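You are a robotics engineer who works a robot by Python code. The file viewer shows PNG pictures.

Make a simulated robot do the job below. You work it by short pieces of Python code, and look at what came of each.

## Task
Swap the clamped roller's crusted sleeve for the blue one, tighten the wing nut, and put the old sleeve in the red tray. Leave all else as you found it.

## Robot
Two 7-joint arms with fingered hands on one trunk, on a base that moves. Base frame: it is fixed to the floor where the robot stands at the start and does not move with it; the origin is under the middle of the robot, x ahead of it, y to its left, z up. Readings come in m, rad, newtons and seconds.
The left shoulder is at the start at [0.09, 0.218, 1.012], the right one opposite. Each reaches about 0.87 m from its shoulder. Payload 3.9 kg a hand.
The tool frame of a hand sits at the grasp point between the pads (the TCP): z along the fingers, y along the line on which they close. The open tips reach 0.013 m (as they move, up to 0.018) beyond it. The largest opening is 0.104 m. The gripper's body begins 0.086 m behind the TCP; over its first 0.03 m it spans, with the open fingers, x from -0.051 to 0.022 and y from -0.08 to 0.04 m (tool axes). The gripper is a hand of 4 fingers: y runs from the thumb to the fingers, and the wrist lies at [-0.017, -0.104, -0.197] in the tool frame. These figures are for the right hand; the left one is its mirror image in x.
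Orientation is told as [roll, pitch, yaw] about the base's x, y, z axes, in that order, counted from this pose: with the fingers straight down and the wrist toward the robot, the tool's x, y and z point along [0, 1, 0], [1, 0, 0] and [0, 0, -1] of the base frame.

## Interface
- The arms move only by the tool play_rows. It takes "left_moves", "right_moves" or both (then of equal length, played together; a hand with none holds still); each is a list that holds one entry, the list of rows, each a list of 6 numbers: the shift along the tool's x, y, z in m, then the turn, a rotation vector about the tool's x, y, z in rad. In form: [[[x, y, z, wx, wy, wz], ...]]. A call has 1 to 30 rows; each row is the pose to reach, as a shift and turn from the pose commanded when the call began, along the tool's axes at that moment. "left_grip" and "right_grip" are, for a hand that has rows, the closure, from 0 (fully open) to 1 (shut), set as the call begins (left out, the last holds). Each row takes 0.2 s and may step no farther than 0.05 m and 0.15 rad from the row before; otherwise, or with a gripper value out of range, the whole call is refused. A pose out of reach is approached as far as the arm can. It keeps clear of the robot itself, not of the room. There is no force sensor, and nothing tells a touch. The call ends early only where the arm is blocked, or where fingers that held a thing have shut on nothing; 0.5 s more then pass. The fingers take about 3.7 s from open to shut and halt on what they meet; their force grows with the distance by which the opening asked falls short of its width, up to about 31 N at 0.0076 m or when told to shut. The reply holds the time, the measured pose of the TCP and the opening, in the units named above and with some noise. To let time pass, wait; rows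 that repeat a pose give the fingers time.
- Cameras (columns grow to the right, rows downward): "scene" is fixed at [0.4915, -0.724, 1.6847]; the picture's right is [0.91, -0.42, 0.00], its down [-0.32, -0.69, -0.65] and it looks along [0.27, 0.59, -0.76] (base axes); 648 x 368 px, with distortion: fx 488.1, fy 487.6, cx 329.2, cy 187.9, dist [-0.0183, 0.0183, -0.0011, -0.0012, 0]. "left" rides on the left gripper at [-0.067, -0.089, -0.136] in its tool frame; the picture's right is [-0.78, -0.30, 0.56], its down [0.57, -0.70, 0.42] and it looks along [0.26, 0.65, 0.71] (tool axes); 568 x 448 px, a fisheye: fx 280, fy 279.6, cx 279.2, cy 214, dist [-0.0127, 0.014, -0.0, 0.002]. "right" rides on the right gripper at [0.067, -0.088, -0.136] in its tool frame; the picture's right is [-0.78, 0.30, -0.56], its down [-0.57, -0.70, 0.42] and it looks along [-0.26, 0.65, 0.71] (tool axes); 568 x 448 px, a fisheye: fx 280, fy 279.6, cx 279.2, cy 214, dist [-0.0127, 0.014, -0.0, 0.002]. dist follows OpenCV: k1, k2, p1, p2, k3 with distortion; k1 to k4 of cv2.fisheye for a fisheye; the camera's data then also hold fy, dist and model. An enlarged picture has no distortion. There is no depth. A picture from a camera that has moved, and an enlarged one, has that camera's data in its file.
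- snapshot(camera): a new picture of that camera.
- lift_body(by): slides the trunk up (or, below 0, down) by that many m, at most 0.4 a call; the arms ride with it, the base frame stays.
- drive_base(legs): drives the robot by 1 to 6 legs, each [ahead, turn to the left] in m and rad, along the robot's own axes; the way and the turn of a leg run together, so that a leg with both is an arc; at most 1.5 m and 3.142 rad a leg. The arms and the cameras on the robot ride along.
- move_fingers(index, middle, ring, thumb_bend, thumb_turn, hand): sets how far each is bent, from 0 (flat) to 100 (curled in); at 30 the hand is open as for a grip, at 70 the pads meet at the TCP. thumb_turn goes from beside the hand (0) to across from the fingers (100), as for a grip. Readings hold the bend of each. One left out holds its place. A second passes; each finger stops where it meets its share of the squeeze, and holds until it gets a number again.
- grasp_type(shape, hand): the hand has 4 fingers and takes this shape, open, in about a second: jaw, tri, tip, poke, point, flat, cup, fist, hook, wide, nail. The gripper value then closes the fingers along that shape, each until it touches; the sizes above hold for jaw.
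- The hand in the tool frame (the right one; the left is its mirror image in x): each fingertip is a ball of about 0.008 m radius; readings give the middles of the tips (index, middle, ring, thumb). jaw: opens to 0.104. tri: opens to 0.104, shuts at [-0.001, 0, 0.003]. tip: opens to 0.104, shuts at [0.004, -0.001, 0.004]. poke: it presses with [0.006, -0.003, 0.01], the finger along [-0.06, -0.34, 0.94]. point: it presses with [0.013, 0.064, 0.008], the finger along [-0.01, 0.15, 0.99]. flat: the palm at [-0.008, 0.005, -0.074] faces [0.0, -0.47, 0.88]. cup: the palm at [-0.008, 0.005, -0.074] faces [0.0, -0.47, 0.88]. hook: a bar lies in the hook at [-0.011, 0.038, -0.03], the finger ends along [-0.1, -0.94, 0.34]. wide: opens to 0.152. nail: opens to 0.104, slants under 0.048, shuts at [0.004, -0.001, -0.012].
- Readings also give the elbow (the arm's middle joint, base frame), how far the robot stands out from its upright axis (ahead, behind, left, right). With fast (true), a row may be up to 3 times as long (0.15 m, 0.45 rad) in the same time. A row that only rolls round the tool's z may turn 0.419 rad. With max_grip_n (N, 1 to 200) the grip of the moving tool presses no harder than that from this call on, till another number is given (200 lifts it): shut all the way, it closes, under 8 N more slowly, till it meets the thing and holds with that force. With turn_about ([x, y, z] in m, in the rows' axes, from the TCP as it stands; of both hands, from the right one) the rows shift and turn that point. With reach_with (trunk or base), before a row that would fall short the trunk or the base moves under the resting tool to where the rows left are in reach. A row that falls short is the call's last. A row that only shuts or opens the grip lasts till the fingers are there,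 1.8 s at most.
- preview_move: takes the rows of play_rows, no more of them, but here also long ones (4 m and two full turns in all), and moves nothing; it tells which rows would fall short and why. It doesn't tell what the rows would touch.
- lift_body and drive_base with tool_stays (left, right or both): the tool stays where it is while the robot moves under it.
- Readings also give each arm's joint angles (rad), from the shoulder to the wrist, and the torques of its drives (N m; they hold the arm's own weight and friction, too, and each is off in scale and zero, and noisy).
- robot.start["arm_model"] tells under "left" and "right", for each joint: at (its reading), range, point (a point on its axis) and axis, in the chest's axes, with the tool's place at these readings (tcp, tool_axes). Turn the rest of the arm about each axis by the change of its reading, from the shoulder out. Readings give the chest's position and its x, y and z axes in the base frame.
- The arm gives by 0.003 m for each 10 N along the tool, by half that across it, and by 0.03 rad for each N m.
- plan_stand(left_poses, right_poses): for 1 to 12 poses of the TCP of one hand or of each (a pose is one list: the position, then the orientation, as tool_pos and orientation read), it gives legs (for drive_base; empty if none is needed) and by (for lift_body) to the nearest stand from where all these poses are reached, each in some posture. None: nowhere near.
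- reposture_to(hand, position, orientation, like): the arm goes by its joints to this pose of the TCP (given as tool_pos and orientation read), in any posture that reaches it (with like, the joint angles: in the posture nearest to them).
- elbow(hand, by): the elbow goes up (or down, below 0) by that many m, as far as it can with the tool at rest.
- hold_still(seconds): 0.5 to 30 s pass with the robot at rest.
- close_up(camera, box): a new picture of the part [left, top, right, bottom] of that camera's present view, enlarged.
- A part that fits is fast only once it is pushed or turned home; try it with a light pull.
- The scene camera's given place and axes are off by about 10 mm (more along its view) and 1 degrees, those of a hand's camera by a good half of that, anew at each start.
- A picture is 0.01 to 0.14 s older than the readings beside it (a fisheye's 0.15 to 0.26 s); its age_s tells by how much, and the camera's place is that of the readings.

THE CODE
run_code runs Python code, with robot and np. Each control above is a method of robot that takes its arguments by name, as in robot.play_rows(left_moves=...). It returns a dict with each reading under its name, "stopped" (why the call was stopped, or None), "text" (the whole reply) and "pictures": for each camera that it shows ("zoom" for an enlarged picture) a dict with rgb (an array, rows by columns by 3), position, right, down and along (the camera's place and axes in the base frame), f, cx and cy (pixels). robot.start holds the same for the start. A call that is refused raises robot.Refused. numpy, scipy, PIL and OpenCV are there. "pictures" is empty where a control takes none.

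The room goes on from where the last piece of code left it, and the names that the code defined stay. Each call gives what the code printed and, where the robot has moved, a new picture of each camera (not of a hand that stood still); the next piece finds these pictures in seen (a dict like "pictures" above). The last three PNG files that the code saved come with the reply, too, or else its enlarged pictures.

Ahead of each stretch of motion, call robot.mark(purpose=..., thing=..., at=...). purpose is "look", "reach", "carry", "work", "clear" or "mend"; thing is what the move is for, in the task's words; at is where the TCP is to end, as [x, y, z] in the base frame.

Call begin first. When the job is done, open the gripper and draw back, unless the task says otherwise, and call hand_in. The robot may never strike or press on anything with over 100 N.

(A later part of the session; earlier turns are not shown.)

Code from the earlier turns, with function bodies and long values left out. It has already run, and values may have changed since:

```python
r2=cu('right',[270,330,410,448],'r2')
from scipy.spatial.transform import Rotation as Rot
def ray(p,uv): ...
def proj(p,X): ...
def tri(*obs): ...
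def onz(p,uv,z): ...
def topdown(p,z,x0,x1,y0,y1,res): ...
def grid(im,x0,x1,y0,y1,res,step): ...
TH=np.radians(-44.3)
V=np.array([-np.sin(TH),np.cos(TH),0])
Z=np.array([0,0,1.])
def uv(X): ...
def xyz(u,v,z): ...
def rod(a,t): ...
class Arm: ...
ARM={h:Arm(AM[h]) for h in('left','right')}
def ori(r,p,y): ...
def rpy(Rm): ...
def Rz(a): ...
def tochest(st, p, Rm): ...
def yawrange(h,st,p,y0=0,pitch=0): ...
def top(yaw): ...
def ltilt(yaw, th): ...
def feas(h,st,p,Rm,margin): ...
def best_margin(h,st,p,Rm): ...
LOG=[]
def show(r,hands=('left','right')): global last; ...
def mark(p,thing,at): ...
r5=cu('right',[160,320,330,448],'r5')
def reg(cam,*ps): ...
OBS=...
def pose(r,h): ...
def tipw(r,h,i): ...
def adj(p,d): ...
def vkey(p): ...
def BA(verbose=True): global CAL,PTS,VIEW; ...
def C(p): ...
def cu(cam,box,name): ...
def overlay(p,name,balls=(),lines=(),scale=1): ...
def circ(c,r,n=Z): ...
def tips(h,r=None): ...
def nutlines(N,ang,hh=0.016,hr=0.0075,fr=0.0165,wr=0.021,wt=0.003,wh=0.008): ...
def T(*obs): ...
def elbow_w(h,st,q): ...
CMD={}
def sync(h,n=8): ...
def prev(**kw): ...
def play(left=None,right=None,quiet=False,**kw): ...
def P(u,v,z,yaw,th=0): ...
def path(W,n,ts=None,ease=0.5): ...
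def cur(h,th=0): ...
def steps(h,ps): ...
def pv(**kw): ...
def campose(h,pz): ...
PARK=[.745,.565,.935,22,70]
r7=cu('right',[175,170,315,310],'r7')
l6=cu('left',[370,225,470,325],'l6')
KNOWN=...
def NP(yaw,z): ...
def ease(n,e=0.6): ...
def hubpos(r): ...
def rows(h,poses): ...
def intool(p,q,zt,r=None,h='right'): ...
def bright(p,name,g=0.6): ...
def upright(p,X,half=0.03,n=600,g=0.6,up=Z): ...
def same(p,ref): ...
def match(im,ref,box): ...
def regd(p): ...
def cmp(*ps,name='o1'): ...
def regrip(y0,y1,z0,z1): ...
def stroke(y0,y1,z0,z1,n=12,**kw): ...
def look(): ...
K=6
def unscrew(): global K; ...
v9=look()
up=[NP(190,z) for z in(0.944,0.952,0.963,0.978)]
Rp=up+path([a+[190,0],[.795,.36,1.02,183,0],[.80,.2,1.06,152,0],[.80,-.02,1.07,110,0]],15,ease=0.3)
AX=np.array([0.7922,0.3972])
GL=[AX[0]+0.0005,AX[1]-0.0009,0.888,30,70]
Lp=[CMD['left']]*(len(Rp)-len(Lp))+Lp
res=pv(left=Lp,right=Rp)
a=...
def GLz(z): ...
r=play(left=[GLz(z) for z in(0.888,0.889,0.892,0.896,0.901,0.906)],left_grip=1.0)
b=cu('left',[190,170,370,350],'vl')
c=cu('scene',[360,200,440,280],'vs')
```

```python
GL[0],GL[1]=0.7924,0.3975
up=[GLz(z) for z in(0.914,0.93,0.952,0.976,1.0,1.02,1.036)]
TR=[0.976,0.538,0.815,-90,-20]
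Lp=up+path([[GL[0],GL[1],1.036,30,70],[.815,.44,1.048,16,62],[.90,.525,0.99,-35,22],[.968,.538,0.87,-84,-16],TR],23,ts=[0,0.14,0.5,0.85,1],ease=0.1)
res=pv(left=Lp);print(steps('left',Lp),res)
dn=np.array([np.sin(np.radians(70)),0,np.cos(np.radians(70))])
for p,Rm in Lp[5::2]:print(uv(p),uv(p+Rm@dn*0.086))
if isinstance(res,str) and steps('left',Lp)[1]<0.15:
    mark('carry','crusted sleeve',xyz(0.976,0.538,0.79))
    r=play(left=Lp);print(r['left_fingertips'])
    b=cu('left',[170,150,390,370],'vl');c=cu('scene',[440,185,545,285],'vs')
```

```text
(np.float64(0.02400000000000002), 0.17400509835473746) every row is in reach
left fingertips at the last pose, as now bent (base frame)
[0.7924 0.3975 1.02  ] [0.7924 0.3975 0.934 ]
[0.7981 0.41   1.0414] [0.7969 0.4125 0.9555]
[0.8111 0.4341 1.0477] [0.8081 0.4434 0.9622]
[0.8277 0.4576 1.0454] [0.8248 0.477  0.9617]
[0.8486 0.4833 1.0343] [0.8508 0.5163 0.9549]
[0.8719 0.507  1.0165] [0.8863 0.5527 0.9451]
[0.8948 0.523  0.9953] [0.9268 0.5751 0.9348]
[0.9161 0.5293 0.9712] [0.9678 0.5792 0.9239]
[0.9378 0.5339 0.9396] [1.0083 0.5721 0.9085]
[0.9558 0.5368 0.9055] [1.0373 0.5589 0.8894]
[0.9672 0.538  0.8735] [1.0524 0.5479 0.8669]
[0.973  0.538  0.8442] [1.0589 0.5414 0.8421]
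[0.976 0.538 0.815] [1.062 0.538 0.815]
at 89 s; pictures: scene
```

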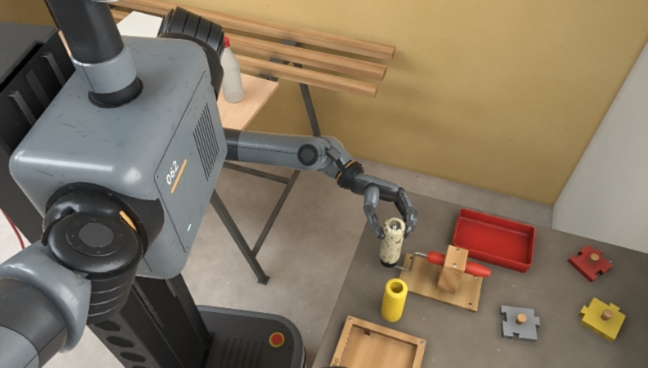

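```python
up=[GLz(z) for z in(0.914,0.931,0.954,0.979,1.004,1.026,1.042)]
Lp=up+path([[GL[0],GL[1],1.042,30,70],[.812,.435,1.052,16,61],[.90,.525,0.99,-35,22],[.968,.538,0.865,-81,-13],TR],23,ts=[0,0.14,0.52,0.87,1],ease=0.0)
res=pv(left=Lp);print(steps('left',Lp),res)
if isinstance(res,str) and steps('left',Lp)[1]<0.15:
    mark('carry','crusted sleeve',xyz(0.976,0.538,0.79))
    r=play(left=Lp);print(r['left_fingertips'])
    b=cu('left',[170,150,390,370],'vl');c=cu('scene',[440,185,545,285],'vs')
```

```text
(np.float64(0.025000000000000022), 0.13923847515211468) every row is in reach
left fingertips at the last pose, as now bent (base frame)
t 95.6 stopped None base [0.4138, -0.123, -0.565] chest z 1.2261
  left uvz [0.9748 0.5392 0.8166] rpy [ 20.1  -0.1 -89.8] w 0.0295 q [0.927, 0.827, -1.286, 0.826, -0.782, 0.972, 0.953] elbow [0.6  0.64 1.12]
   err mm [-1.2  1.2  1.6] deg [-0.06 -0.11  0.23] tq [16.42, 7.83, 5.69, 0.86, 1.32, 0.17, 0.05]
[[-0.0088, 0.0231, 0.0047], [0.0103, 0.0251, 0.0038], [0.0314, 0.0217, -0.0001], [-0.0008, -0.0273, 0.0024]]
at 96 s; pictures: scene, left, vl.png, vs.png
```

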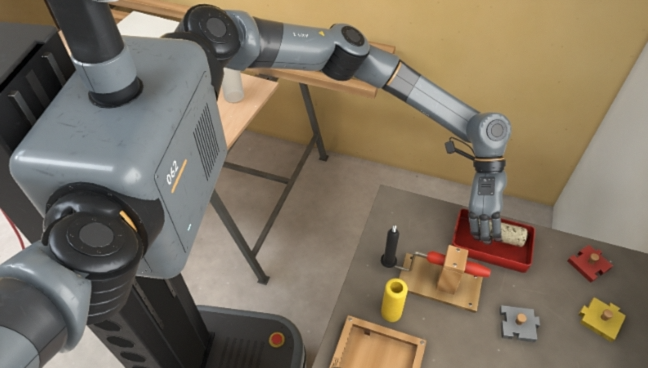

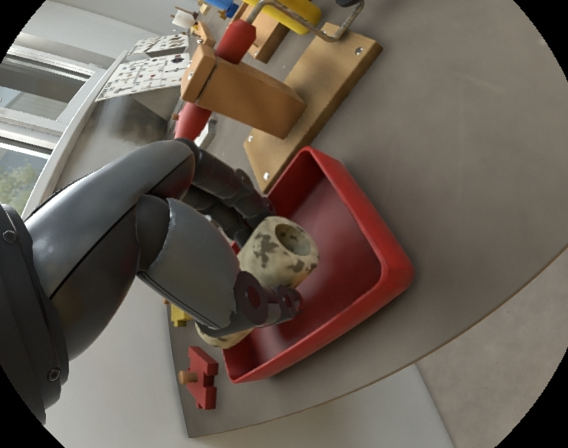

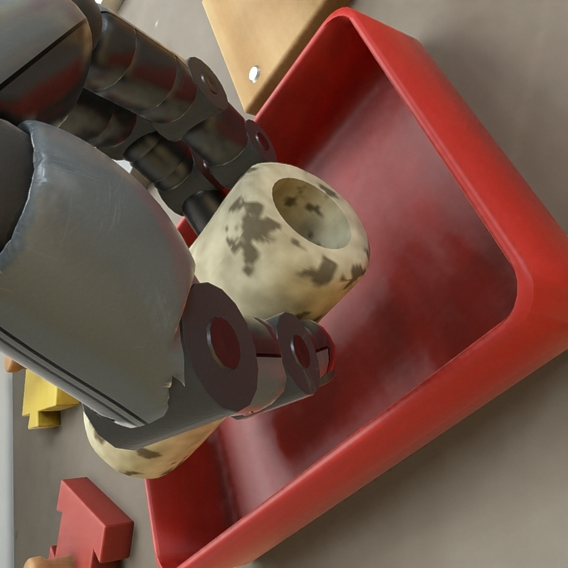

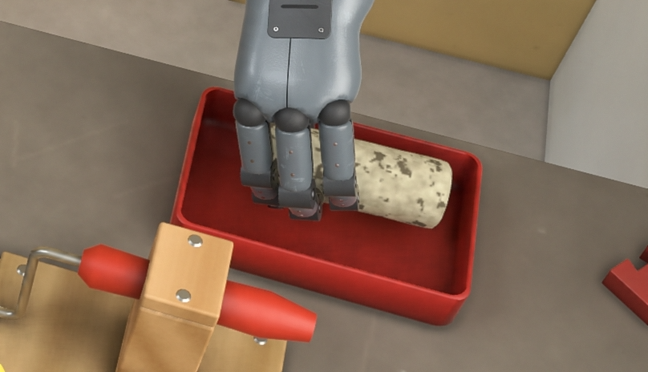

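```python
def TRz(z): return P(0.975,0.537,z,-90,-20)
r=play(left=[TRz(z) for z in(0.808,0.799,0.793,0.790,0.7885)]);print(r['left_fingertips'])
mark('clear','crusted sleeve',xyz(0.97,0.45,1.03))
r=play(left=[TRz(0.7885)],left_grip=0.55);print(r['left_fingertips'])
b=cu('left',[170,150,390,370],'vl');c=cu('scene',[440,185,545,285],'vs')
s7=cu('scene',[368,218,418,272],'s7')
```

```text
t 97.1 stopped None base [0.4137, -0.123, -0.565] chest z 1.2274
  left uvz [0.9737 0.5373 0.7931] rpy [ 20.3  -0.2 -89.5] w 0.0293 q [0.906, 0.773, -1.286, 0.747, -0.766, 0.967, 0.901] elbow [0.6  0.63 1.11]
   err mm [-1.3  0.3  4.6] deg [-0.17 -0.28  0.46] tq [12.26, 5.3, 2.77, 0.73, 0.33, 0.04, 0.03]
[[-0.0088, 0.0231, 0.0047], [0.0103, 0.0251, 0.0038], [0.0314, 0.0217, -0.0001], [0.0004, -0.027, 0.0035]]
t 98.6 stopped None base [0.4138, -0.123, -0.565] chest z 1.2262
  left uvz [0.9743 0.5385 0.7901] rpy [ 20.   -0.2 -89.8] w 0.0477 q [0.904, 0.763, -1.288, 0.731, -0.763, 0.974, 0.894] elbow [0.6  0.62 1.11]
   err mm [-0.7  1.5  1.6] deg [-0.17  0.    0.23] tq [14.31, 7.62, 4.01, 1.25, 0.65, 0.15, -0.01]
[[-0.0103, 0.034, 0.0043], [0.0116, 0.0308, 0.0045], [0.0318, 0.032, -0.0001], [0.0, -0.0324, 0.0028]]
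at 99 s; pictures: scene, left, vl.png, vs.png, s7.png
```

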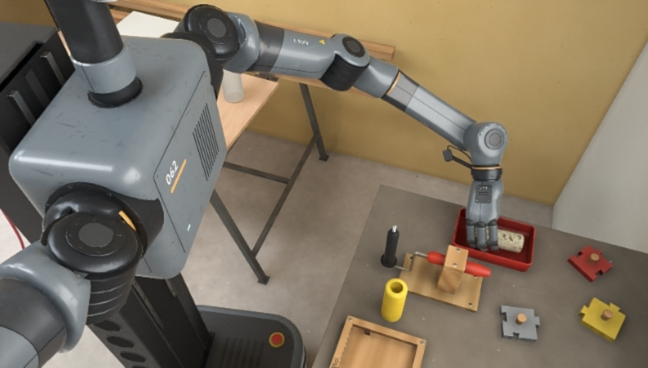

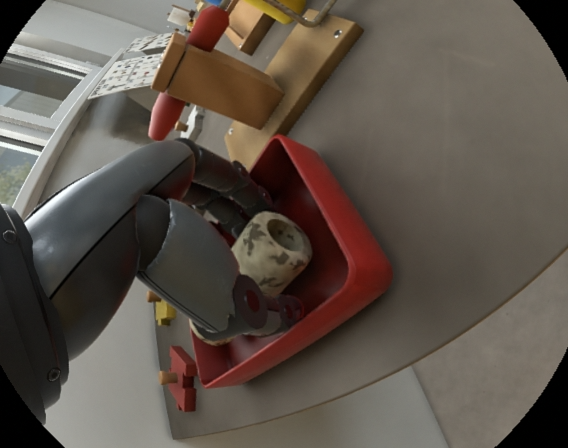

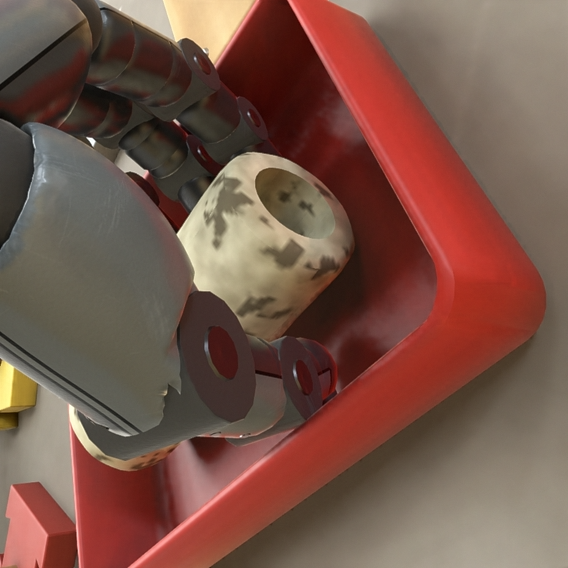

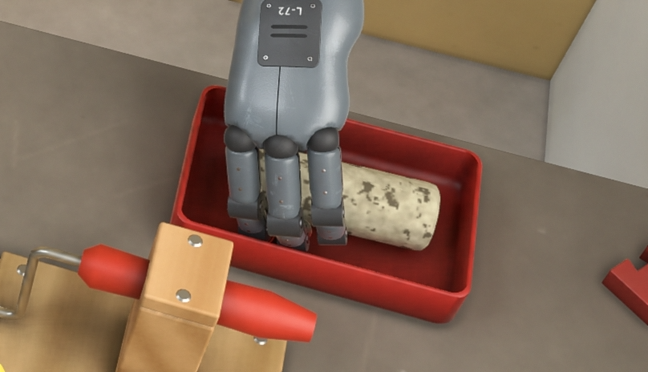

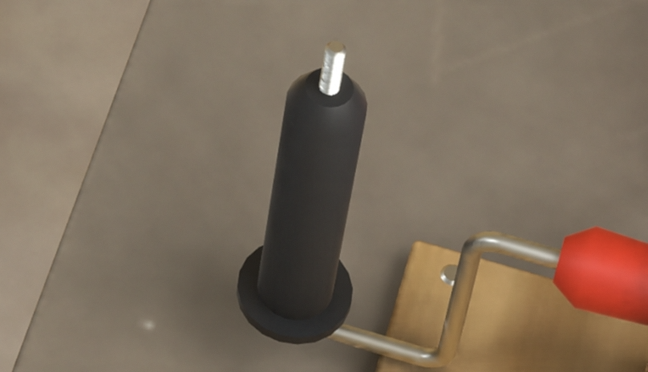

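```python
Lp=[TRz(z) for z in(0.797,0.815,0.842)]+path([[.975,.537,.842,-90,-20],[.972,.525,.94,-75,-13],[.95,.42,1.03,-35,0]],11,ts=[0,0.3,1],ease=0.1)
res=pv(left=Lp);print(steps('left',Lp),res)
if isinstance(res,str) and steps('left',Lp)[1]<0.15:
    r=play(left=Lp)
    c=cu('scene',[440,185,545,285],'vs')
    if not r['stopped']:
        mark('reach','blue sleeve',xyz(.852,-.299,.86))
        r=robot.grasp_type(shape='tri',hand='left')
        bef=r
        r=robot.drive_base(legs=[[0,-0.96]]);show(r)
```

```text
(np.float64(0.0316465311149892), 0.10221366649883933) every row is in reach
left fingertips at the last pose, as now bent (base frame)
t 102.0 stopped None base [0.4137, -0.123, -0.565] chest z 1.2253
  left uvz [0.9483 0.4206 1.0311] rpy [  0.1  -0.3 -34.8] w 0.0466 q [1.524, 1.185, -1.587, 1.583, -1.225, 0.689, 2.913] elbow [0.59 0.67 1.29]
   err mm [-1.7  0.6  1.1] deg [-0.15 -0.31  0.23] tq [14.56, 5.74, 8.88, -1.45, 1.19, -0.67, 0.0]
t 106.3 stopped None base [0.4157, -0.123, -1.546] chest z 1.2253
  left uvz [ 0.8789 -0.1452  1.0306] rpy [  0.   -0.1 -90.9] w 0.1037 q [1.522, 1.183, -1.585, 1.581, -1.223, 0.691, 2.911] elbow [0.88 0.3  1.29]
  right uvz [ 0.4301 -0.2694  1.0692] rpy [ 0.  -0.2 54.3] w 0.0053 q [1.159, 2.072, -1.122, 2.246, 2.576, -1.251, -1.405] elbow [ 0.09 -0.19  1.34]
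at 106 s; pictures: scene, right, left, vs.png
```

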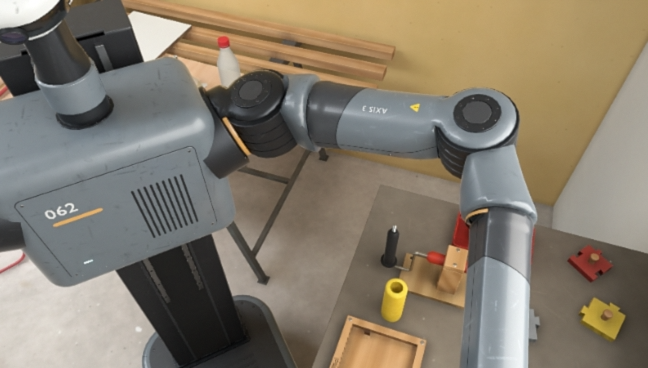

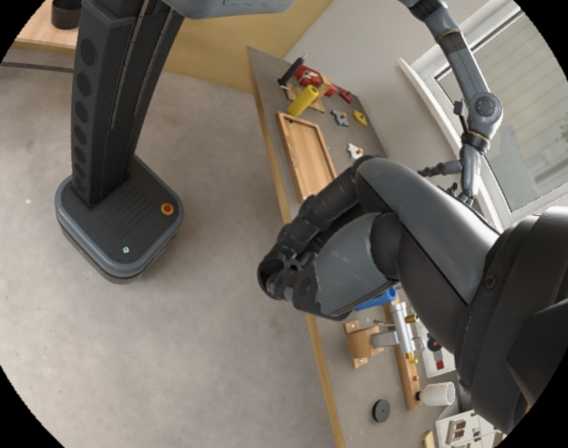

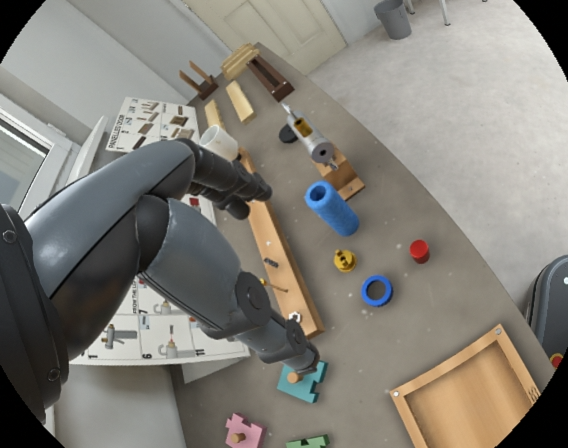

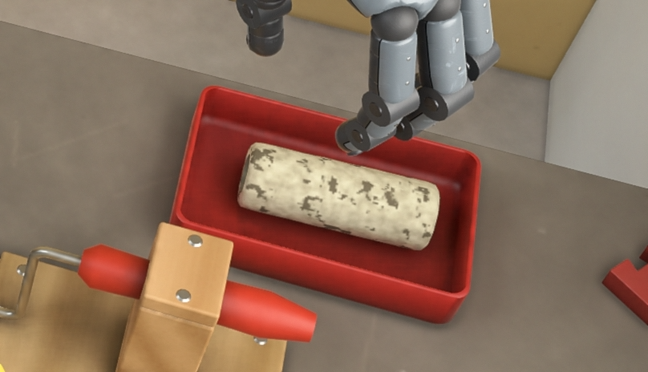

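```python
st4=last
def rebase(b,a):
    x0,y0,h0=b['robot x, y, heading'];x1,y1,h1=a['robot x, y, heading'];M=Rz(h1-h0)
    for h in CMD:
        p,Rm=CMD[h];CMD[h]=(M@(p-[x0,y0,0])+[x1,y1,0],M@Rm)
        p,Rm=pose(a,h);print(h,'err',np.round(1000*uv(p-CMD[h][0]),1),np.round(np.degrees(Rot.from_matrix(Rm@CMD[h][1].T).as_rotvec()),2))
rebase(bef,st4)
l9=cu('left',[265,95,435,275],'l9');r10=cu('right',[330,270,450,390],'r10');l10=cu('left',[295,170,365,240],'l10')
print(proj(C(l10),PTS['blue']),proj(C(l9),PTS['rcap']),proj(C(l9),PTS['bsc']))
```

```text
left err [-2.5  2.7  0.6] [-0.08  0.08  0.35]
right err [-2.2 -1.5 -0.8] [ 0.04 -0.23  0.53]
[190.6255 202.9852] [466.6423 485.1803] [ 31.1467 461.113 ]
at 106 s; pictures: l9.png, r10.png, l10.png
```

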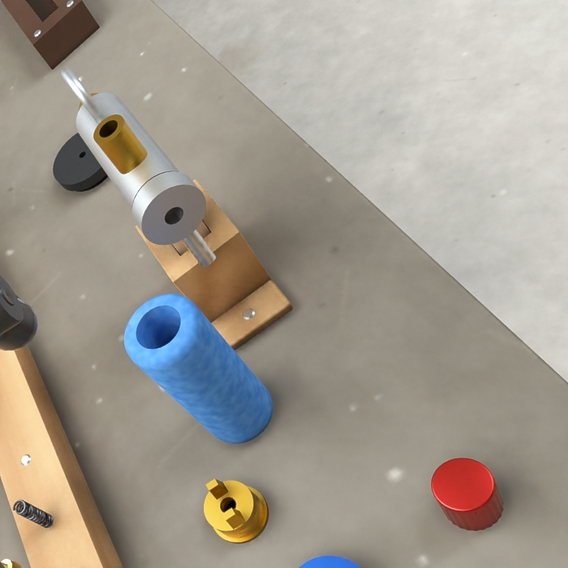

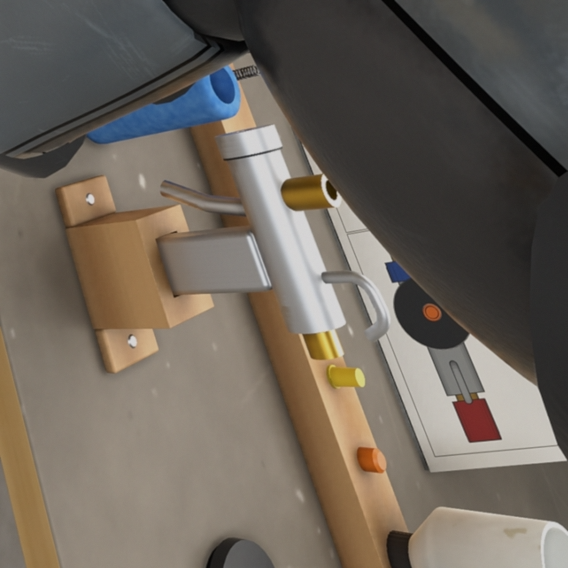

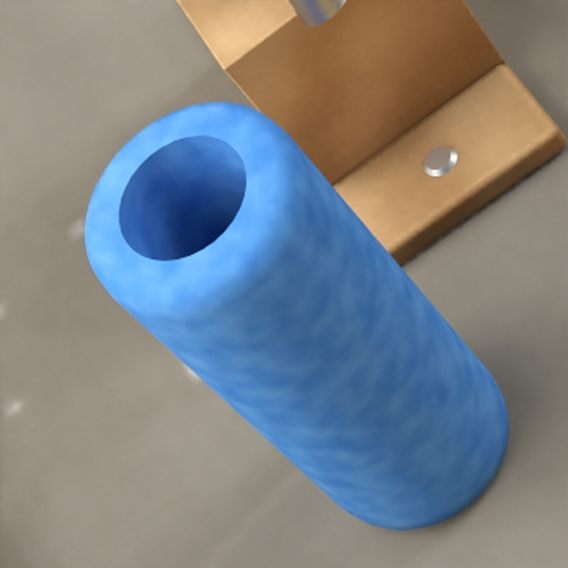

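```python
for n in OBS: OBS[n]=[(p,q) for p,q in OBS[n] if p is not r7]
KNOWN=[k for k in KNOWN if k[0] is not l6]
OBS['blue']+=[(l10,(183,198)),(r10,(222,85))]
OBS['rcap']+=[(l9,(463,486))]
OBS['bsc']+=[(l9,(26,460))]
OBS['gsc']=[(l10,(441,161)),(r10,(91,200)),(r5,(351,525)),(r2,(234,540))]
OBS['brass']=[(l9,(109,128)),(r10,(332,190))]
OBS['trig']=[(l9,(209,261)),(r10,(163,189))]
BA()
print('gun nose',T((l9,(174,216)),(r10,(246,130))),'hook top',T((l9,(65,70)),(r10,(383,310))))
B=PTS['blue']
overlay(l10,'o1',lines=[circ(B,0.0125),circ(B-0.004*Z,0.02),circ(B-0.106*Z,0.02)],scale=2)
overlay(l9,'o2',lines=[circ(xyz(*T((l9,(174,216)),(r10,(246,130)))[0]),0.019,V)],scale=2)
```

```text
cost 21.622936477441357 315
scene [-0.0012 -0.0111 -0.0142 -0.0026  0.0052  0.0045] [0.0037 0.0041 0.0033 0.0046 0.0041 0.0025]
left [ 0.0041 -0.0006  0.0008 -0.0072 -0.003   0.002 ] [0.0007 0.0007 0.0011 0.0023 0.0025 0.0018]
right [-0.0023 -0.0026 -0.0138  0.     -0.0095 -0.0014] [0.0006 0.0006 0.0011 0.0021 0.0021 0.0017]
('left', np.float64(0.3941), np.float64(-0.0019), np.float64(1.1925)) [ 0.0001 -0.     -0.0001  0.0004  0.0007  0.0003]
('left', np.float64(0.5439), np.float64(-0.606), np.float64(1.1649)) [-0.0001  0.0002  0.0003 -0.0006  0.     -0.0005]
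('left', np.float64(0.7456), np.float64(-0.3336), np.float64(1.1905)) [-0.0007  0.0002 -0.0004  0.0004 -0.0012  0.0001]
('left', np.float64(0.8846), np.float64(0.0184), np.float64(1.0461)) [-0.0003  0.0008  0.0002 -0.0017 -0.0007  0.    ]
('right', np.float64(0.0216), np.float64(-0.4427), np.float64(1.2064)) [-0.0005 -0.0002  0.0003  0.0007 -0.0018  0.0004]
('right', np.float64(0.4006), np.float64(-0.2832), np.float64(1.2806)) [ 0.0008 -0.     -0.     -0.0003  0.0016 -0.0004]
('right', np.float64(0.6002), np.float64(-0.5752), np.float64(1.2815)) [ 0.0001 -0.     -0.0005 -0.0002  0.0002 -0.0001]
('right', np.float64(0.8299), np.float64(-0.157), np.float64(1.0684)) [ 0.0001 -0.0002  0.      0.0002  0.0001 -0.    ]
nut [0.7926 0.397  0.9342] [0.0007 0.0007 0.0008] [np.float64(0.1), np.float64(0.2), np.float64(0.1), np.float64(0.2), np.float64(0.1), np.float64(0.0)]
tip [0.7928 0.3971 0.9325] [0.0008 0.0007 0.0011] [np.float64(0.1), np.float64(0.0), np.float64(0.1)]
csl [0.9232 0.4156 0.8823] [0.0008 0.0008 0.0009] [np.float64(0.2), np.float64(0.2), np.float64(0.2), np.float64(0.3), np.float64(0.5), np.float64(0.4)]
csr [0.9232 0.3794 0.8822] [0.0008 0.0008 0.0009] [np.float64(0.2), np.float64(0.0), np.float64(0.1), np.float64(0.2), np.float64(0.1), np.float64(0.4)]
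yel [0.8273 0.2957 0.8798] [0.0008 0.0007 0.001 ] [np.float64(0.3), np.float64(0.2), np.float64(0.5), np.float64(0.5), np.float64(0.3), np.float64(0.3)]
bbr [0.9783 0.363  0.7803] [0.0012 0.001  0.0015] [np.float64(0.6), np.float64(0.3), np.float64(0.4), np.float64(0.4), np.float64(0.2)]
bfr [0.8375 0.3628 0.7808] [0.001  0.0008 0.0015] [np.float64(0.1), np.float64(0.1), np.float64(0.1)]
bfl [0.8373 0.433  0.7817] [0.0009 0.0009 0.0011] [np.float64(0.4), np.float64(0.3), np.float64(0.5), np.float64(0.1)]
ts1 [0.7545 0.2467 0.7893] [0.0009 0.0008 0.0014] [np.float64(0.4), np.float64(0.3), np.float64(0.1), np.float64(0.1), np.float64(0.1)]
ts2 [0.9015 0.2467 0.7893] [0.0011 0.001  0.0016] [np.float64(0.4), np.float64(0.7), np.float64(0.2), np.float64(0.6)]
gk [1.0765 0.3546 0.8017] [0.0014 0.0012 0.0016] [np.float64(0.2), np.float64(0.7), np.float64(0.2), np.float64(0.8)]
yk [1.2384 0.4207 0.8016] [0.0032 0.0019 0.0025] [np.float64(0.7), np.float64(0.2), np.float64(0.9)]
blue [ 0.8509 -0.2988  0.8783] [0.001  0.0011 0.0014] [np.float64(0.1), np.float64(0.7), np.float64(0.2), np.float64(0.1)]
bsc [ 0.9825 -0.343   0.7985] [0.0012 0.0027 0.003 ] [np.float64(0.4), np.float64(0.7), np.float64(0.6)]
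ndl [ 0.9829 -0.2431  0.7986] [0.001  0.0022 0.0028] [np.float64(0.0), np.float64(0.0)]
rcap [ 0.7823 -0.183   0.7992] [0.0009 0.001  0.002 ] [np.float64(0.1), np.float64(0.5), np.float64(0.3)]
bbl [0.9781 0.4332 0.7804] [0.0012 0.0016 0.0015] [np.float64(0.0), np.float64(0.4)]
gsc [ 0.8127 -0.3505  0.7766] [0.0011 0.0011 0.0016] [np.float64(0.1), np.float64(0.5), np.float64(0.4), np.float64(0.4)]
brass [ 0.8118 -0.3631  0.9435] [0.0011 0.0011 0.0012] [np.float64(0.2), np.float64(0.3)]
trig [ 0.8122 -0.3508  0.8379] [0.0011 0.0012 0.0015] [np.float64(0.2), np.float64(0.3)]
gun nose (array([ 0.8125, -0.3258,  0.9068]), array([0.0004, 0.0004])) hook top (array([ 0.8117, -0.4216,  0.9466]), array([0.0011, 0.0011]))
at 106 s; pictures: o1.png, o2.png
```

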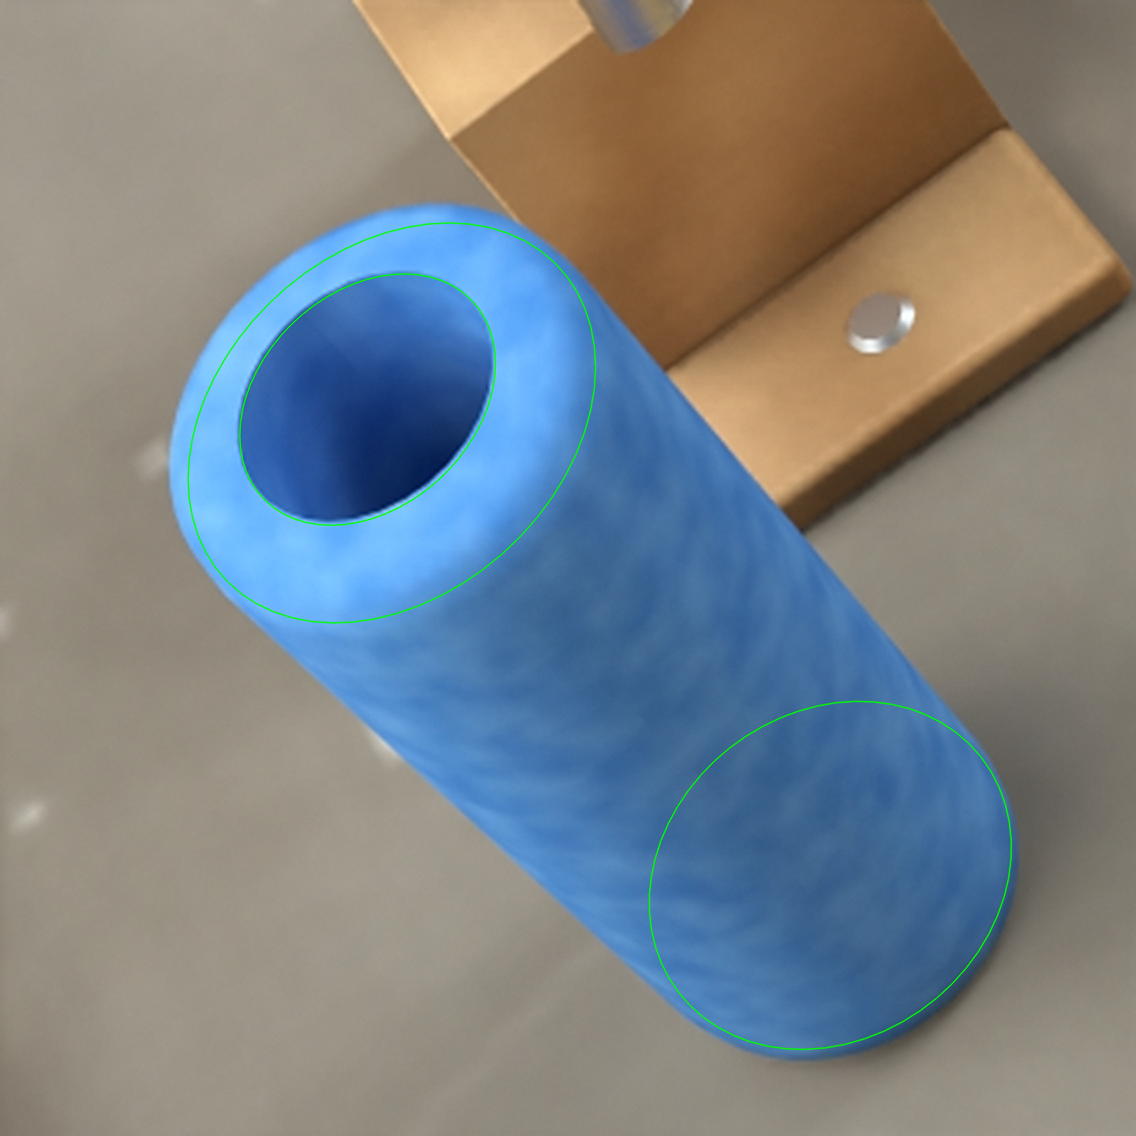

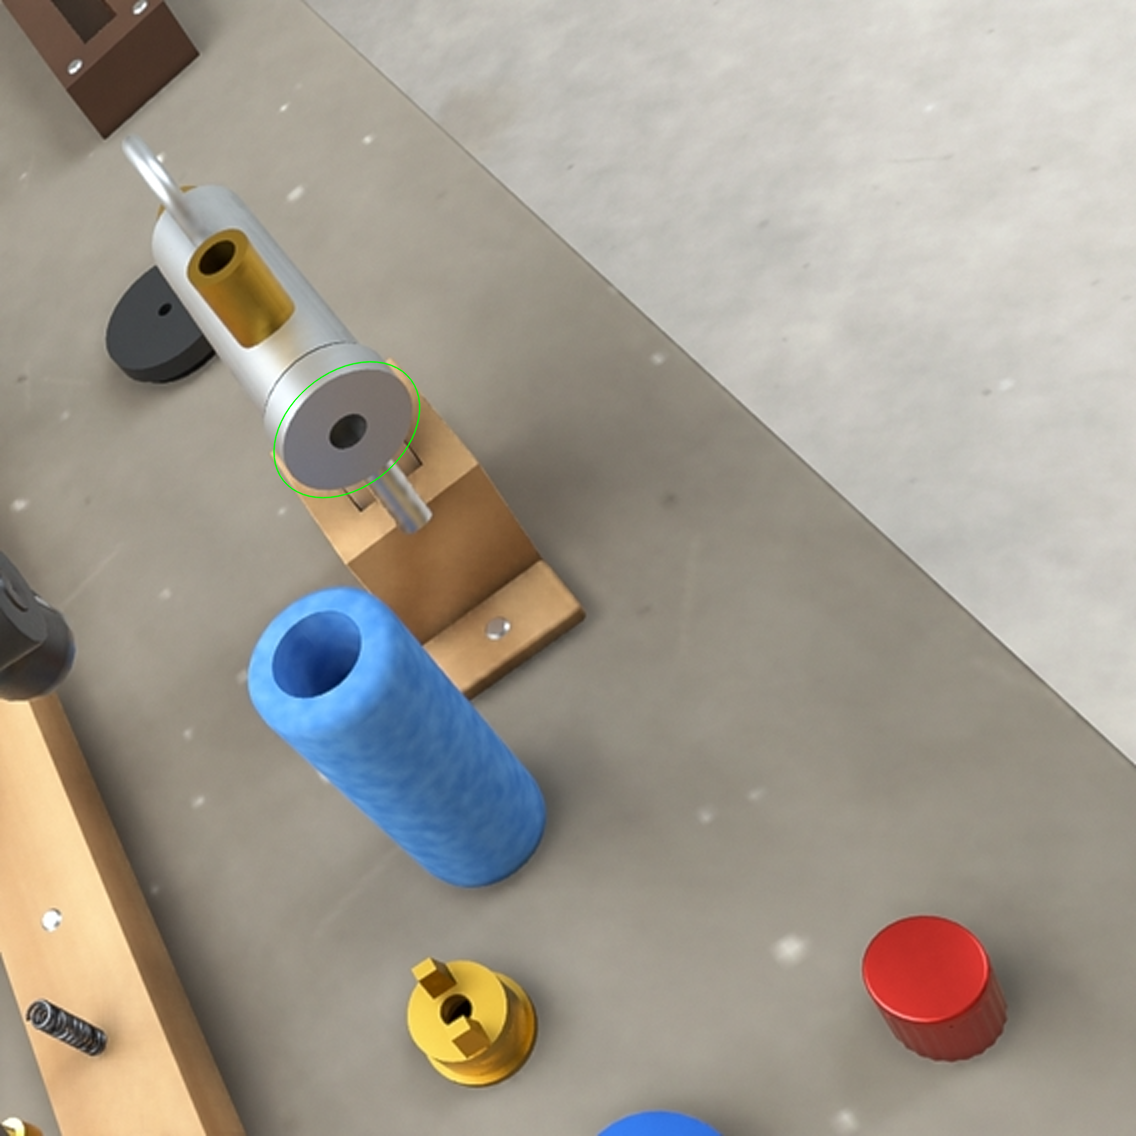

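```python
# the commanded frames rode with the base; take heading from the chest and tools
def hd(r): 
    a=np.array(r['chest axes'])[0];return np.arctan2(a[1],a[0])
print(np.degrees(hd(st4)-hd(bef)),np.degrees(st4['robot x, y, heading'][2]-bef['robot x, y, heading'][2]),st4['chest position'],bef['chest position'])
for h in CMD:
    p0,Ra=pose(bef,h);p1,Rb=pose(st4,h);print(h,np.degrees(Rot.from_matrix(Rb@Ra.T).as_rotvec()))
CMDb={'left':P(.95,.42,1.03,-35,0),'right':P(.80,-.02,1.07,110,0)}
def rebase(cmd,b,a):
    M=Rz(hd(a)-hd(b));c0=np.array(b['chest position'])*[1,1,0];c1=np.array(a['chest position'])*[1,1,0]
    for h in cmd:
        p,Rm=cmd[h];CMD[h]=(M@(p-c0)+c1,M@Rm)
        p,Rm=pose(a,h);print(h,'err',np.round(1000*uv(p-CMD[h][0]),1),np.round(np.degrees(Rot.from_matrix(Rm@CMD[h][1].T).as_rotvec()),2))
rebase(CMDb,bef,st4)
bu,bv,bz=uv(B)
for yw in(-65,-55,-45):
    Lp=path([cur('left'),[bu+0.008,bv+0.01,.965,yw,0],[bu,bv,.905,yw,0]],10)
    print(yw,pv(left=Lp+[P(bu,bv,.858,yw),P(bu,bv,.95,yw),P(bu+.01,bv+.05,1.06,yw),P(.72,-.05,1.06,yw-20)]))
```

```text
-55.8829975052336 -56.20715970233376 [0.4131, -0.1195, 1.2253] [0.4133, -0.1199, 1.2253]
left [  0.2102  -0.1275 -55.9204]
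right [  0.047    0.0366 -55.7486]
left err [-0.   2.3  0.6] [-0.08  0.08  0.02]
right err [-0.4  0.6 -0.8] [ 0.04 -0.23  0.21]
-65 {'left hand would fall short': 'row 6, 7, 8, 9, 10, 11, 12, 13, 14 (row 6: joint 3, 7 at its end (1 is at the shoulder); short by 0.017 m and 0.052 rad; another posture of the arm reaches the last pose; with reach_with the robot looks for a place from which the rows are in reach)'}
-55 {'left hand would fall short': 'row 4, 5, 6, 7, 8, 9, 10, 11, 12, 13, 14 (row 4: joint 3, 7 at its end (1 is at the shoulder); short by 0.01 m and 0.052 rad; another posture of the arm reaches the last pose; with reach_with the robot looks for a place from which the rows are in reach)'}
-45 {'left hand would fall short': 'row 4, 5, 6, 7, 8, 9, 10, 11, 12, 13, 14 (row 4: joint 3, 7 at its end (1 is at the shoulder); short by 0.028 m and 0.175 rad; another posture of the arm reaches the last pose; with reach_with the robot looks for a place from which the rows are in reach)'}
at 106 s; pictures: scene
```

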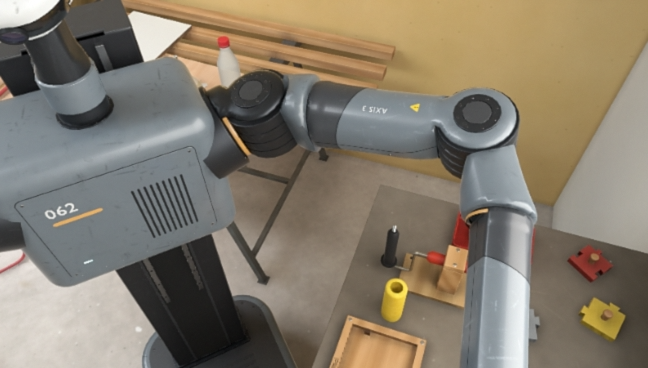

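```python
def stand(r): return (r['chest position'][0],r['chest position'][1],hd(r),r['chest position'][2])
st=stand(st4);q0=np.array(st4['left_joint angles']);A=ARM['left']
qf=q0.copy();qf[4]+=np.pi;qf[5]*=-1;qf[6]-=np.pi
HB=P(bu+0.004,bv+0.006,1.0,-55)
for seed in (qf,qf+np.array([-.2,-.3,.2,0,-.4,0,0])):
    q1,e=A.ik(*tochest(st,*HB),seed,100,0.1);print(q1,e)
    for s in np.linspace(0,1,9):
        p,Rm,ps,_=A.fk(q0+(q1-q0)*s,True);W=lambda x:uv(Rz(st[2])@x+[st[0],st[1],st[3]])
        print(round(s,2),W(p),W(p+Rm@[0,.07,0]),W(p+Rm@[0,-.07,0]),W(ps[3]))
    print('down',A.ik(*tochest(st,*P(bu,bv,.858,-55)),q1,100,0.1))
    print('axle',A.ik(*tochest(stand(bef),*P(.7925,.397,1.04,-45)),q1,100,0.1),A.ik(*tochest(stand(bef),*P(.7925,.397,.89,-45)),q1,100,0.1))
```

```text
[ 1.6704  0.6367 -1.7455  1.5002  1.1255 -0.8643  1.297 ] 4.446443122129723e-05
0.0 [ 0.8773 -0.1454  1.0311] [ 0.8764 -0.2154  1.0313] [ 0.8782 -0.0754  1.0309] [0.8816 0.2951 1.2944]
0.12 [ 0.833  -0.2048  1.0708] [ 0.8276 -0.2729  1.0862] [ 0.8384 -0.1368  1.0554] [0.881  0.275  1.2932]
0.25 [ 0.8112 -0.2563  1.1122] [ 0.8083 -0.3202  1.1405] [ 0.8141 -0.1924  1.0838] [0.879  0.2549 1.2922]
0.38 [ 0.8113 -0.2988  1.1434] [ 0.8155 -0.3583  1.1802] [ 0.807  -0.2394  1.1067] [0.8755 0.2349 1.2914]
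0.5 [ 0.8273 -0.3306  1.155 ] [ 0.8408 -0.3867  1.1947] [ 0.8137 -0.2746  1.1153] [0.8706 0.2152 1.2907]
0.62 [ 0.8494 -0.3488  1.142 ] [ 0.8724 -0.4034  1.1794] [ 0.8265 -0.2942  1.1047] [0.8643 0.1959 1.2902]
0.75 [ 0.8669 -0.3499  1.106 ] [ 0.8982 -0.405   1.1358] [ 0.8356 -0.2948  1.0762] [0.8566 0.1771 1.2898]
0.88 [ 0.8704 -0.3314  1.0547] [ 0.9078 -0.3879  1.0719] [ 0.833  -0.2748  1.0374] [0.8476 0.1588 1.2893]
1.0 [ 0.8549 -0.2928  1.    ] [ 0.8951 -0.3502  1.    ] [ 0.8148 -0.2355  1.    ] [0.8373 0.1412 1.2889]
down (array([ 1.3904,  0.4466, -1.7655,  1.2536,  0.8533, -0.7506,  1.3843]), np.float64(5.7339061393555497e-05))
axle (array([ 2.407 ,  1.341 , -2.4656,  2.4133,  1.8078, -0.3015,  0.1575]), np.float64(0.015867872606851453)) (array([ 1.3951,  1.3596, -1.9904,  2.3064,  0.6139, -0.3606,  0.7963]), np.float64(3.408313313146028e-05))
[ 1.41    0.6119 -1.4006  1.4784  0.9388 -1.0713  1.1526] 4.40883644282528e-06
0.0 [ 0.8773 -0.1454  1.0311] [ 0.8764 -0.2154  1.0313] [ 0.8782 -0.0754  1.0309] [0.8816 0.2951 1.2944]
0.12 [ 0.8352 -0.212   1.0756] [ 0.8292 -0.2793  1.0939] [ 0.8413 -0.1447  1.0573] [0.8821 0.2757 1.2867]
0.25 [ 0.8173 -0.2671  1.1238] [ 0.8138 -0.3284  1.1574] [ 0.8208 -0.2058  1.0902] [0.8812 0.2565 1.2784]
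0.38 [ 0.8236 -0.3097  1.1617] [ 0.8278 -0.3645  1.205 ] [ 0.8193 -0.2549  1.1184] [0.8789 0.2377 1.2696]
0.5 [ 0.8468 -0.3388  1.1768] [ 0.8612 -0.3889  1.2235] [ 0.8324 -0.2887  1.13  ] [0.8751 0.2192 1.2604]
0.62 [ 0.8743 -0.3531  1.1624] [ 0.8991 -0.4015  1.2064] [ 0.8495 -0.3046  1.1183] [0.87   0.2013 1.2508]
0.75 [ 0.8914 -0.3509  1.1203] [ 0.9252 -0.401   1.1557] [ 0.8576 -0.3008  1.085 ] [0.8635 0.184  1.2411]
0.88 [ 0.8864 -0.3308  1.0609] [ 0.9262 -0.3847  1.0813] [ 0.8467 -0.277   1.0404] [0.8556 0.1673 1.2311]
1.0 [ 0.8549 -0.2928  1.    ] [ 0.895  -0.3502  1.    ] [ 0.8147 -0.2355  1.    ] [0.8463 0.1513 1.2211]
down (array([ 1.2165,  0.4316, -1.5028,  1.2323,  0.7243, -0.8746,  1.2243]), np.float64(9.907599709343817e-06))
axle (array([ 0.3118,  0.3164, -0.1906,  2.4133,  0.8222, -1.9071, -0.1162]), np.float64(0.0008291193508291448)) (array([ 1.0297,  1.3763, -1.5654,  2.3336,  0.805 , -0.525 ,  0.522 ]), np.float64(3.7497868835563035e-05))
at 106 s; pictures: none, as the robot has not moved
```

```python
mark('reach','blue sleeve',xyz(bu,bv,.858))
r=robot.reposture_to(hand='left',position=[float(x) for x in HB[0]],orientation=[float(x) for x in rpy(HB[1])],like=[float(x) for x in q1]);show(r)
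CMD['left']=HB;p,Rm=pose(r,'left');print(1000*uv(p-HB[0]))
l11=cu('left',[255,215,395,355],'l11');overlay(l11,'l11',lines=[circ(B,0.0125),circ(B-0.004*Z,0.021),circ(B-0.106*Z,0.021)])
```

```text
t 109.5 stopped None base [0.4157, -0.123, -1.546] chest z 1.2254
  left uvz [ 0.855  -0.2941  0.9999] rpy [  0.2   0.  -55. ] w 0.1037 q [1.372, 0.599, -1.351, 1.477, 0.906, -1.103, 1.131] elbow [0.85 0.15 1.21]
  right uvz [ 0.4298 -0.2695  1.0691] rpy [-0.1 -0.2 54.2] w 0.0055 q [1.159, 2.072, -1.124, 2.246, 2.574, -1.25, -1.407] elbow [ 0.09 -0.19  1.34]
[ 0.0975 -1.2401 -0.1   ]
at 109 s; pictures: scene, left, l11.png
```

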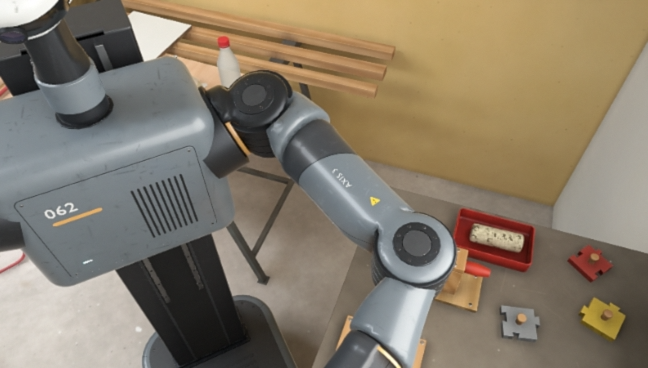

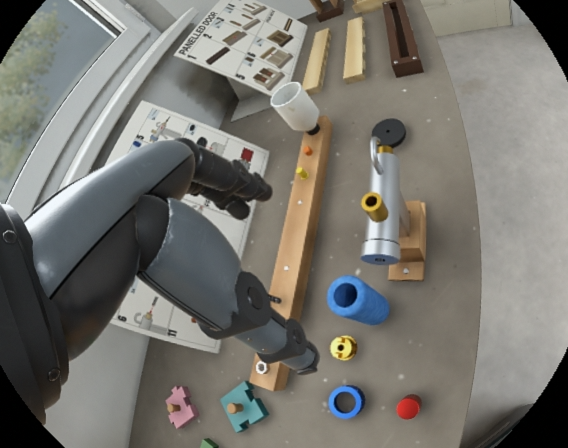

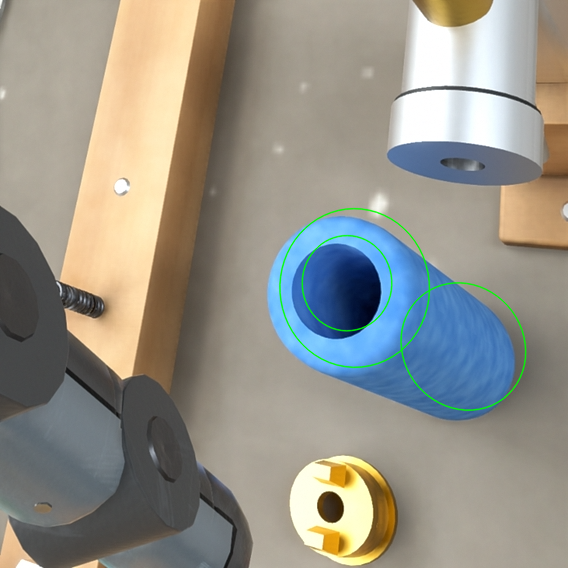

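```python
print(last['left_fingertips'])
def BP(z,du=0,dv=0,yaw=-55): return P(bu+du,bv+dv,z,yaw)
Lp=[BP(z,0.004*f,0.006*f) for z,f in((0.994,.95),(0.98,.8),(0.96,.6),(0.938,.4),(0.916,.25),(0.896,.12),(0.88,.05),(0.868,0),(0.861,0),(0.858,0),(0.8575,0))]
res=pv(left=Lp);print(res)
if isinstance(res,str):
    r=play(left=Lp,left_grip=0.38);print(r['left_fingertips'])
    l12=cu('left',[220,170,420,370],'l12');overlay(l12,'l12',tips('left'),lines=[circ(B,0.0125),circ(B-0.004*Z,0.021),circ(B-0.106*Z,0.021)],scale=2)
```

```text
[[-0.0121, 0.059, 0.0029], [0.0109, 0.0599, 0.0048], [0.0297, -0.0073, -0.0539], [-0.0003, -0.0607, 0.0011]]
every row is in reach
left fingertips at the last pose, as now bent (base frame)
t 111.8 stopped None base [0.4157, -0.123, -1.546] chest z 1.2257
  left uvz [ 0.8497 -0.2997  0.8573] rpy [  0.2   0.  -55. ] w 0.063 q [1.201, 0.424, -1.48, 1.23, 0.707, -0.89, 1.213] elbow [0.81 0.14 1.14]
   err mm [-1.2 -0.8 -0.2] deg [ 0.13 -0.19  0.01] tq [17.02, 3.57, 7.41, 1.47, -1.15, 0.34, 0.0]
[[-0.0096, 0.0404, 0.0033], [0.0106, 0.0403, 0.0042], [0.0297, -0.0073, -0.0539], [-0.0005, -0.0405, 0.003]]
at 112 s; pictures: scene, left, l12.png
```

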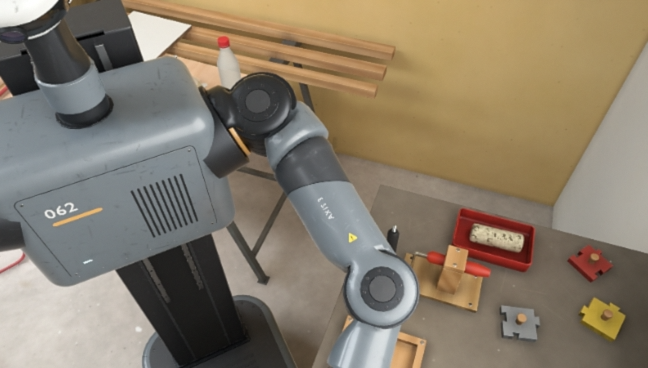

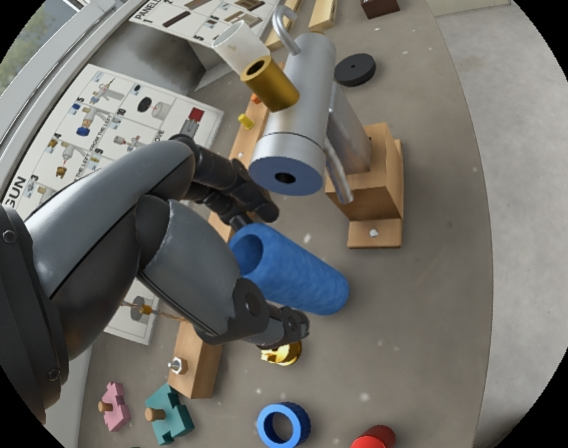

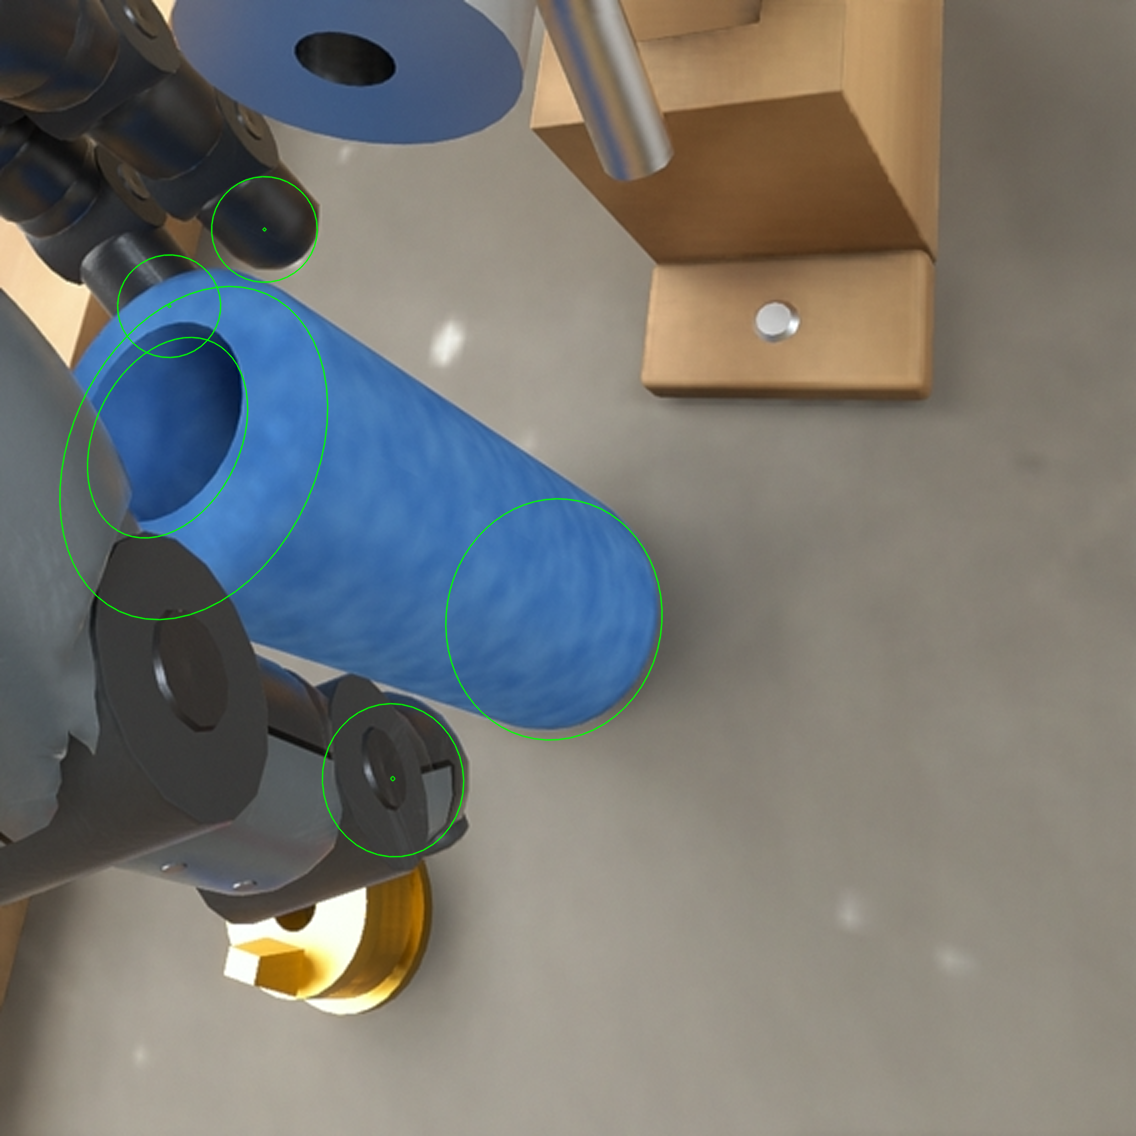

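```python
r=play(left=[BP(0.8575)],left_grip=1.0,max_grip_n=20);print(r['left_fingertips'])
st5=last
l13=cu('left',[220,170,420,370],'l13');overlay(l13,'l13',tips('left'),lines=[circ(B,0.0125),circ(B-0.004*Z,0.021),circ(B-0.106*Z,0.021)],scale=2)
# which heading and yaw suit the insertion
q1=np.array(r['left_joint angles'])
for hh in(12,20):
  for yw in(-55,-75,-90,-110):
    s_=list(stand(bef));s_[2]=TH+np.radians(hh)
    qa,ea=A.ik(*tochest(s_,*P(.7925,.397,1.045,yw)),q1,100,0.08);qb,eb=A.ik(*tochest(s_,*P(.7925,.397,.89,yw)),qa,100,0.08)
    print(hh,yw,np.round(qa,2),round(ea,4),np.round(qb,2),round(eb,4))
```

```text
t 113.9 stopped None base [0.4157, -0.123, -1.546] chest z 1.2257
  left uvz [ 0.8499 -0.2998  0.8572] rpy [  0.2   0.  -55. ] w 0.0312 q [1.201, 0.422, -1.48, 1.229, 0.707, -0.888, 1.213] elbow [0.82 0.14 1.14]
   err mm [-1.  -0.9 -0.3] deg [ 0.13 -0.19  0.01] tq [16.75, 3.98, 6.82, 1.27, -1.02, 0.25, 0.05]
[[-0.0091, 0.0237, 0.0038], [0.0116, 0.0232, 0.0042], [0.03, -0.0073, -0.0605], [0.0003, -0.0254, 0.0026]]
12 -55 [ 0.94  1.48 -0.86  2.43  1.62 -0.89  0.01] 0.0002 [ 0.68  1.28 -1.1   2.3   1.14 -0.72  0.  ] 0.0
12 -75 [ 1.41  1.49 -1.31  2.29  2.07 -0.85 -0.57] 0.0 [ 1.15  1.3  -1.49  2.19  1.71 -0.62 -0.59] 0.0
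12 -90 [ 1.38  1.4  -1.24  2.17  2.21 -1.02 -0.87] 0.0 [ 1.11  1.23 -1.38  2.08  1.92 -0.82 -0.96] 0.0
12 -110 [ 1.34  1.26 -1.17  2.03  2.29 -1.27 -1.17] 0.0 [ 1.09  1.11 -1.29  1.94  2.02 -1.1  -1.29] 0.0
20 -55 [ 1.44  1.33 -1.35  2.33  1.69 -0.76 -0.02] 0.0 [ 1.16  1.15 -1.55  2.2   1.22 -0.56  0.06] 0.0
20 -75 [ 1.43  1.24 -1.29  2.17  2.03 -0.91 -0.57] 0.0 [ 1.19  1.08 -1.46  2.07  1.73 -0.7  -0.62] 0.0
20 -90 [ 1.4   1.16 -1.22  2.05  2.16 -1.08 -0.86] 0.0 [ 1.15  1.   -1.36  1.95  1.9  -0.91 -0.97] 0.0
20 -110 [ 1.38  1.02 -1.16  1.89  2.24 -1.33 -1.17] 0.0 [ 1.14  0.88 -1.28  1.8   1.98 -1.18 -1.3 ] 0.0
at 114 s; pictures: scene, left, l13.png
```

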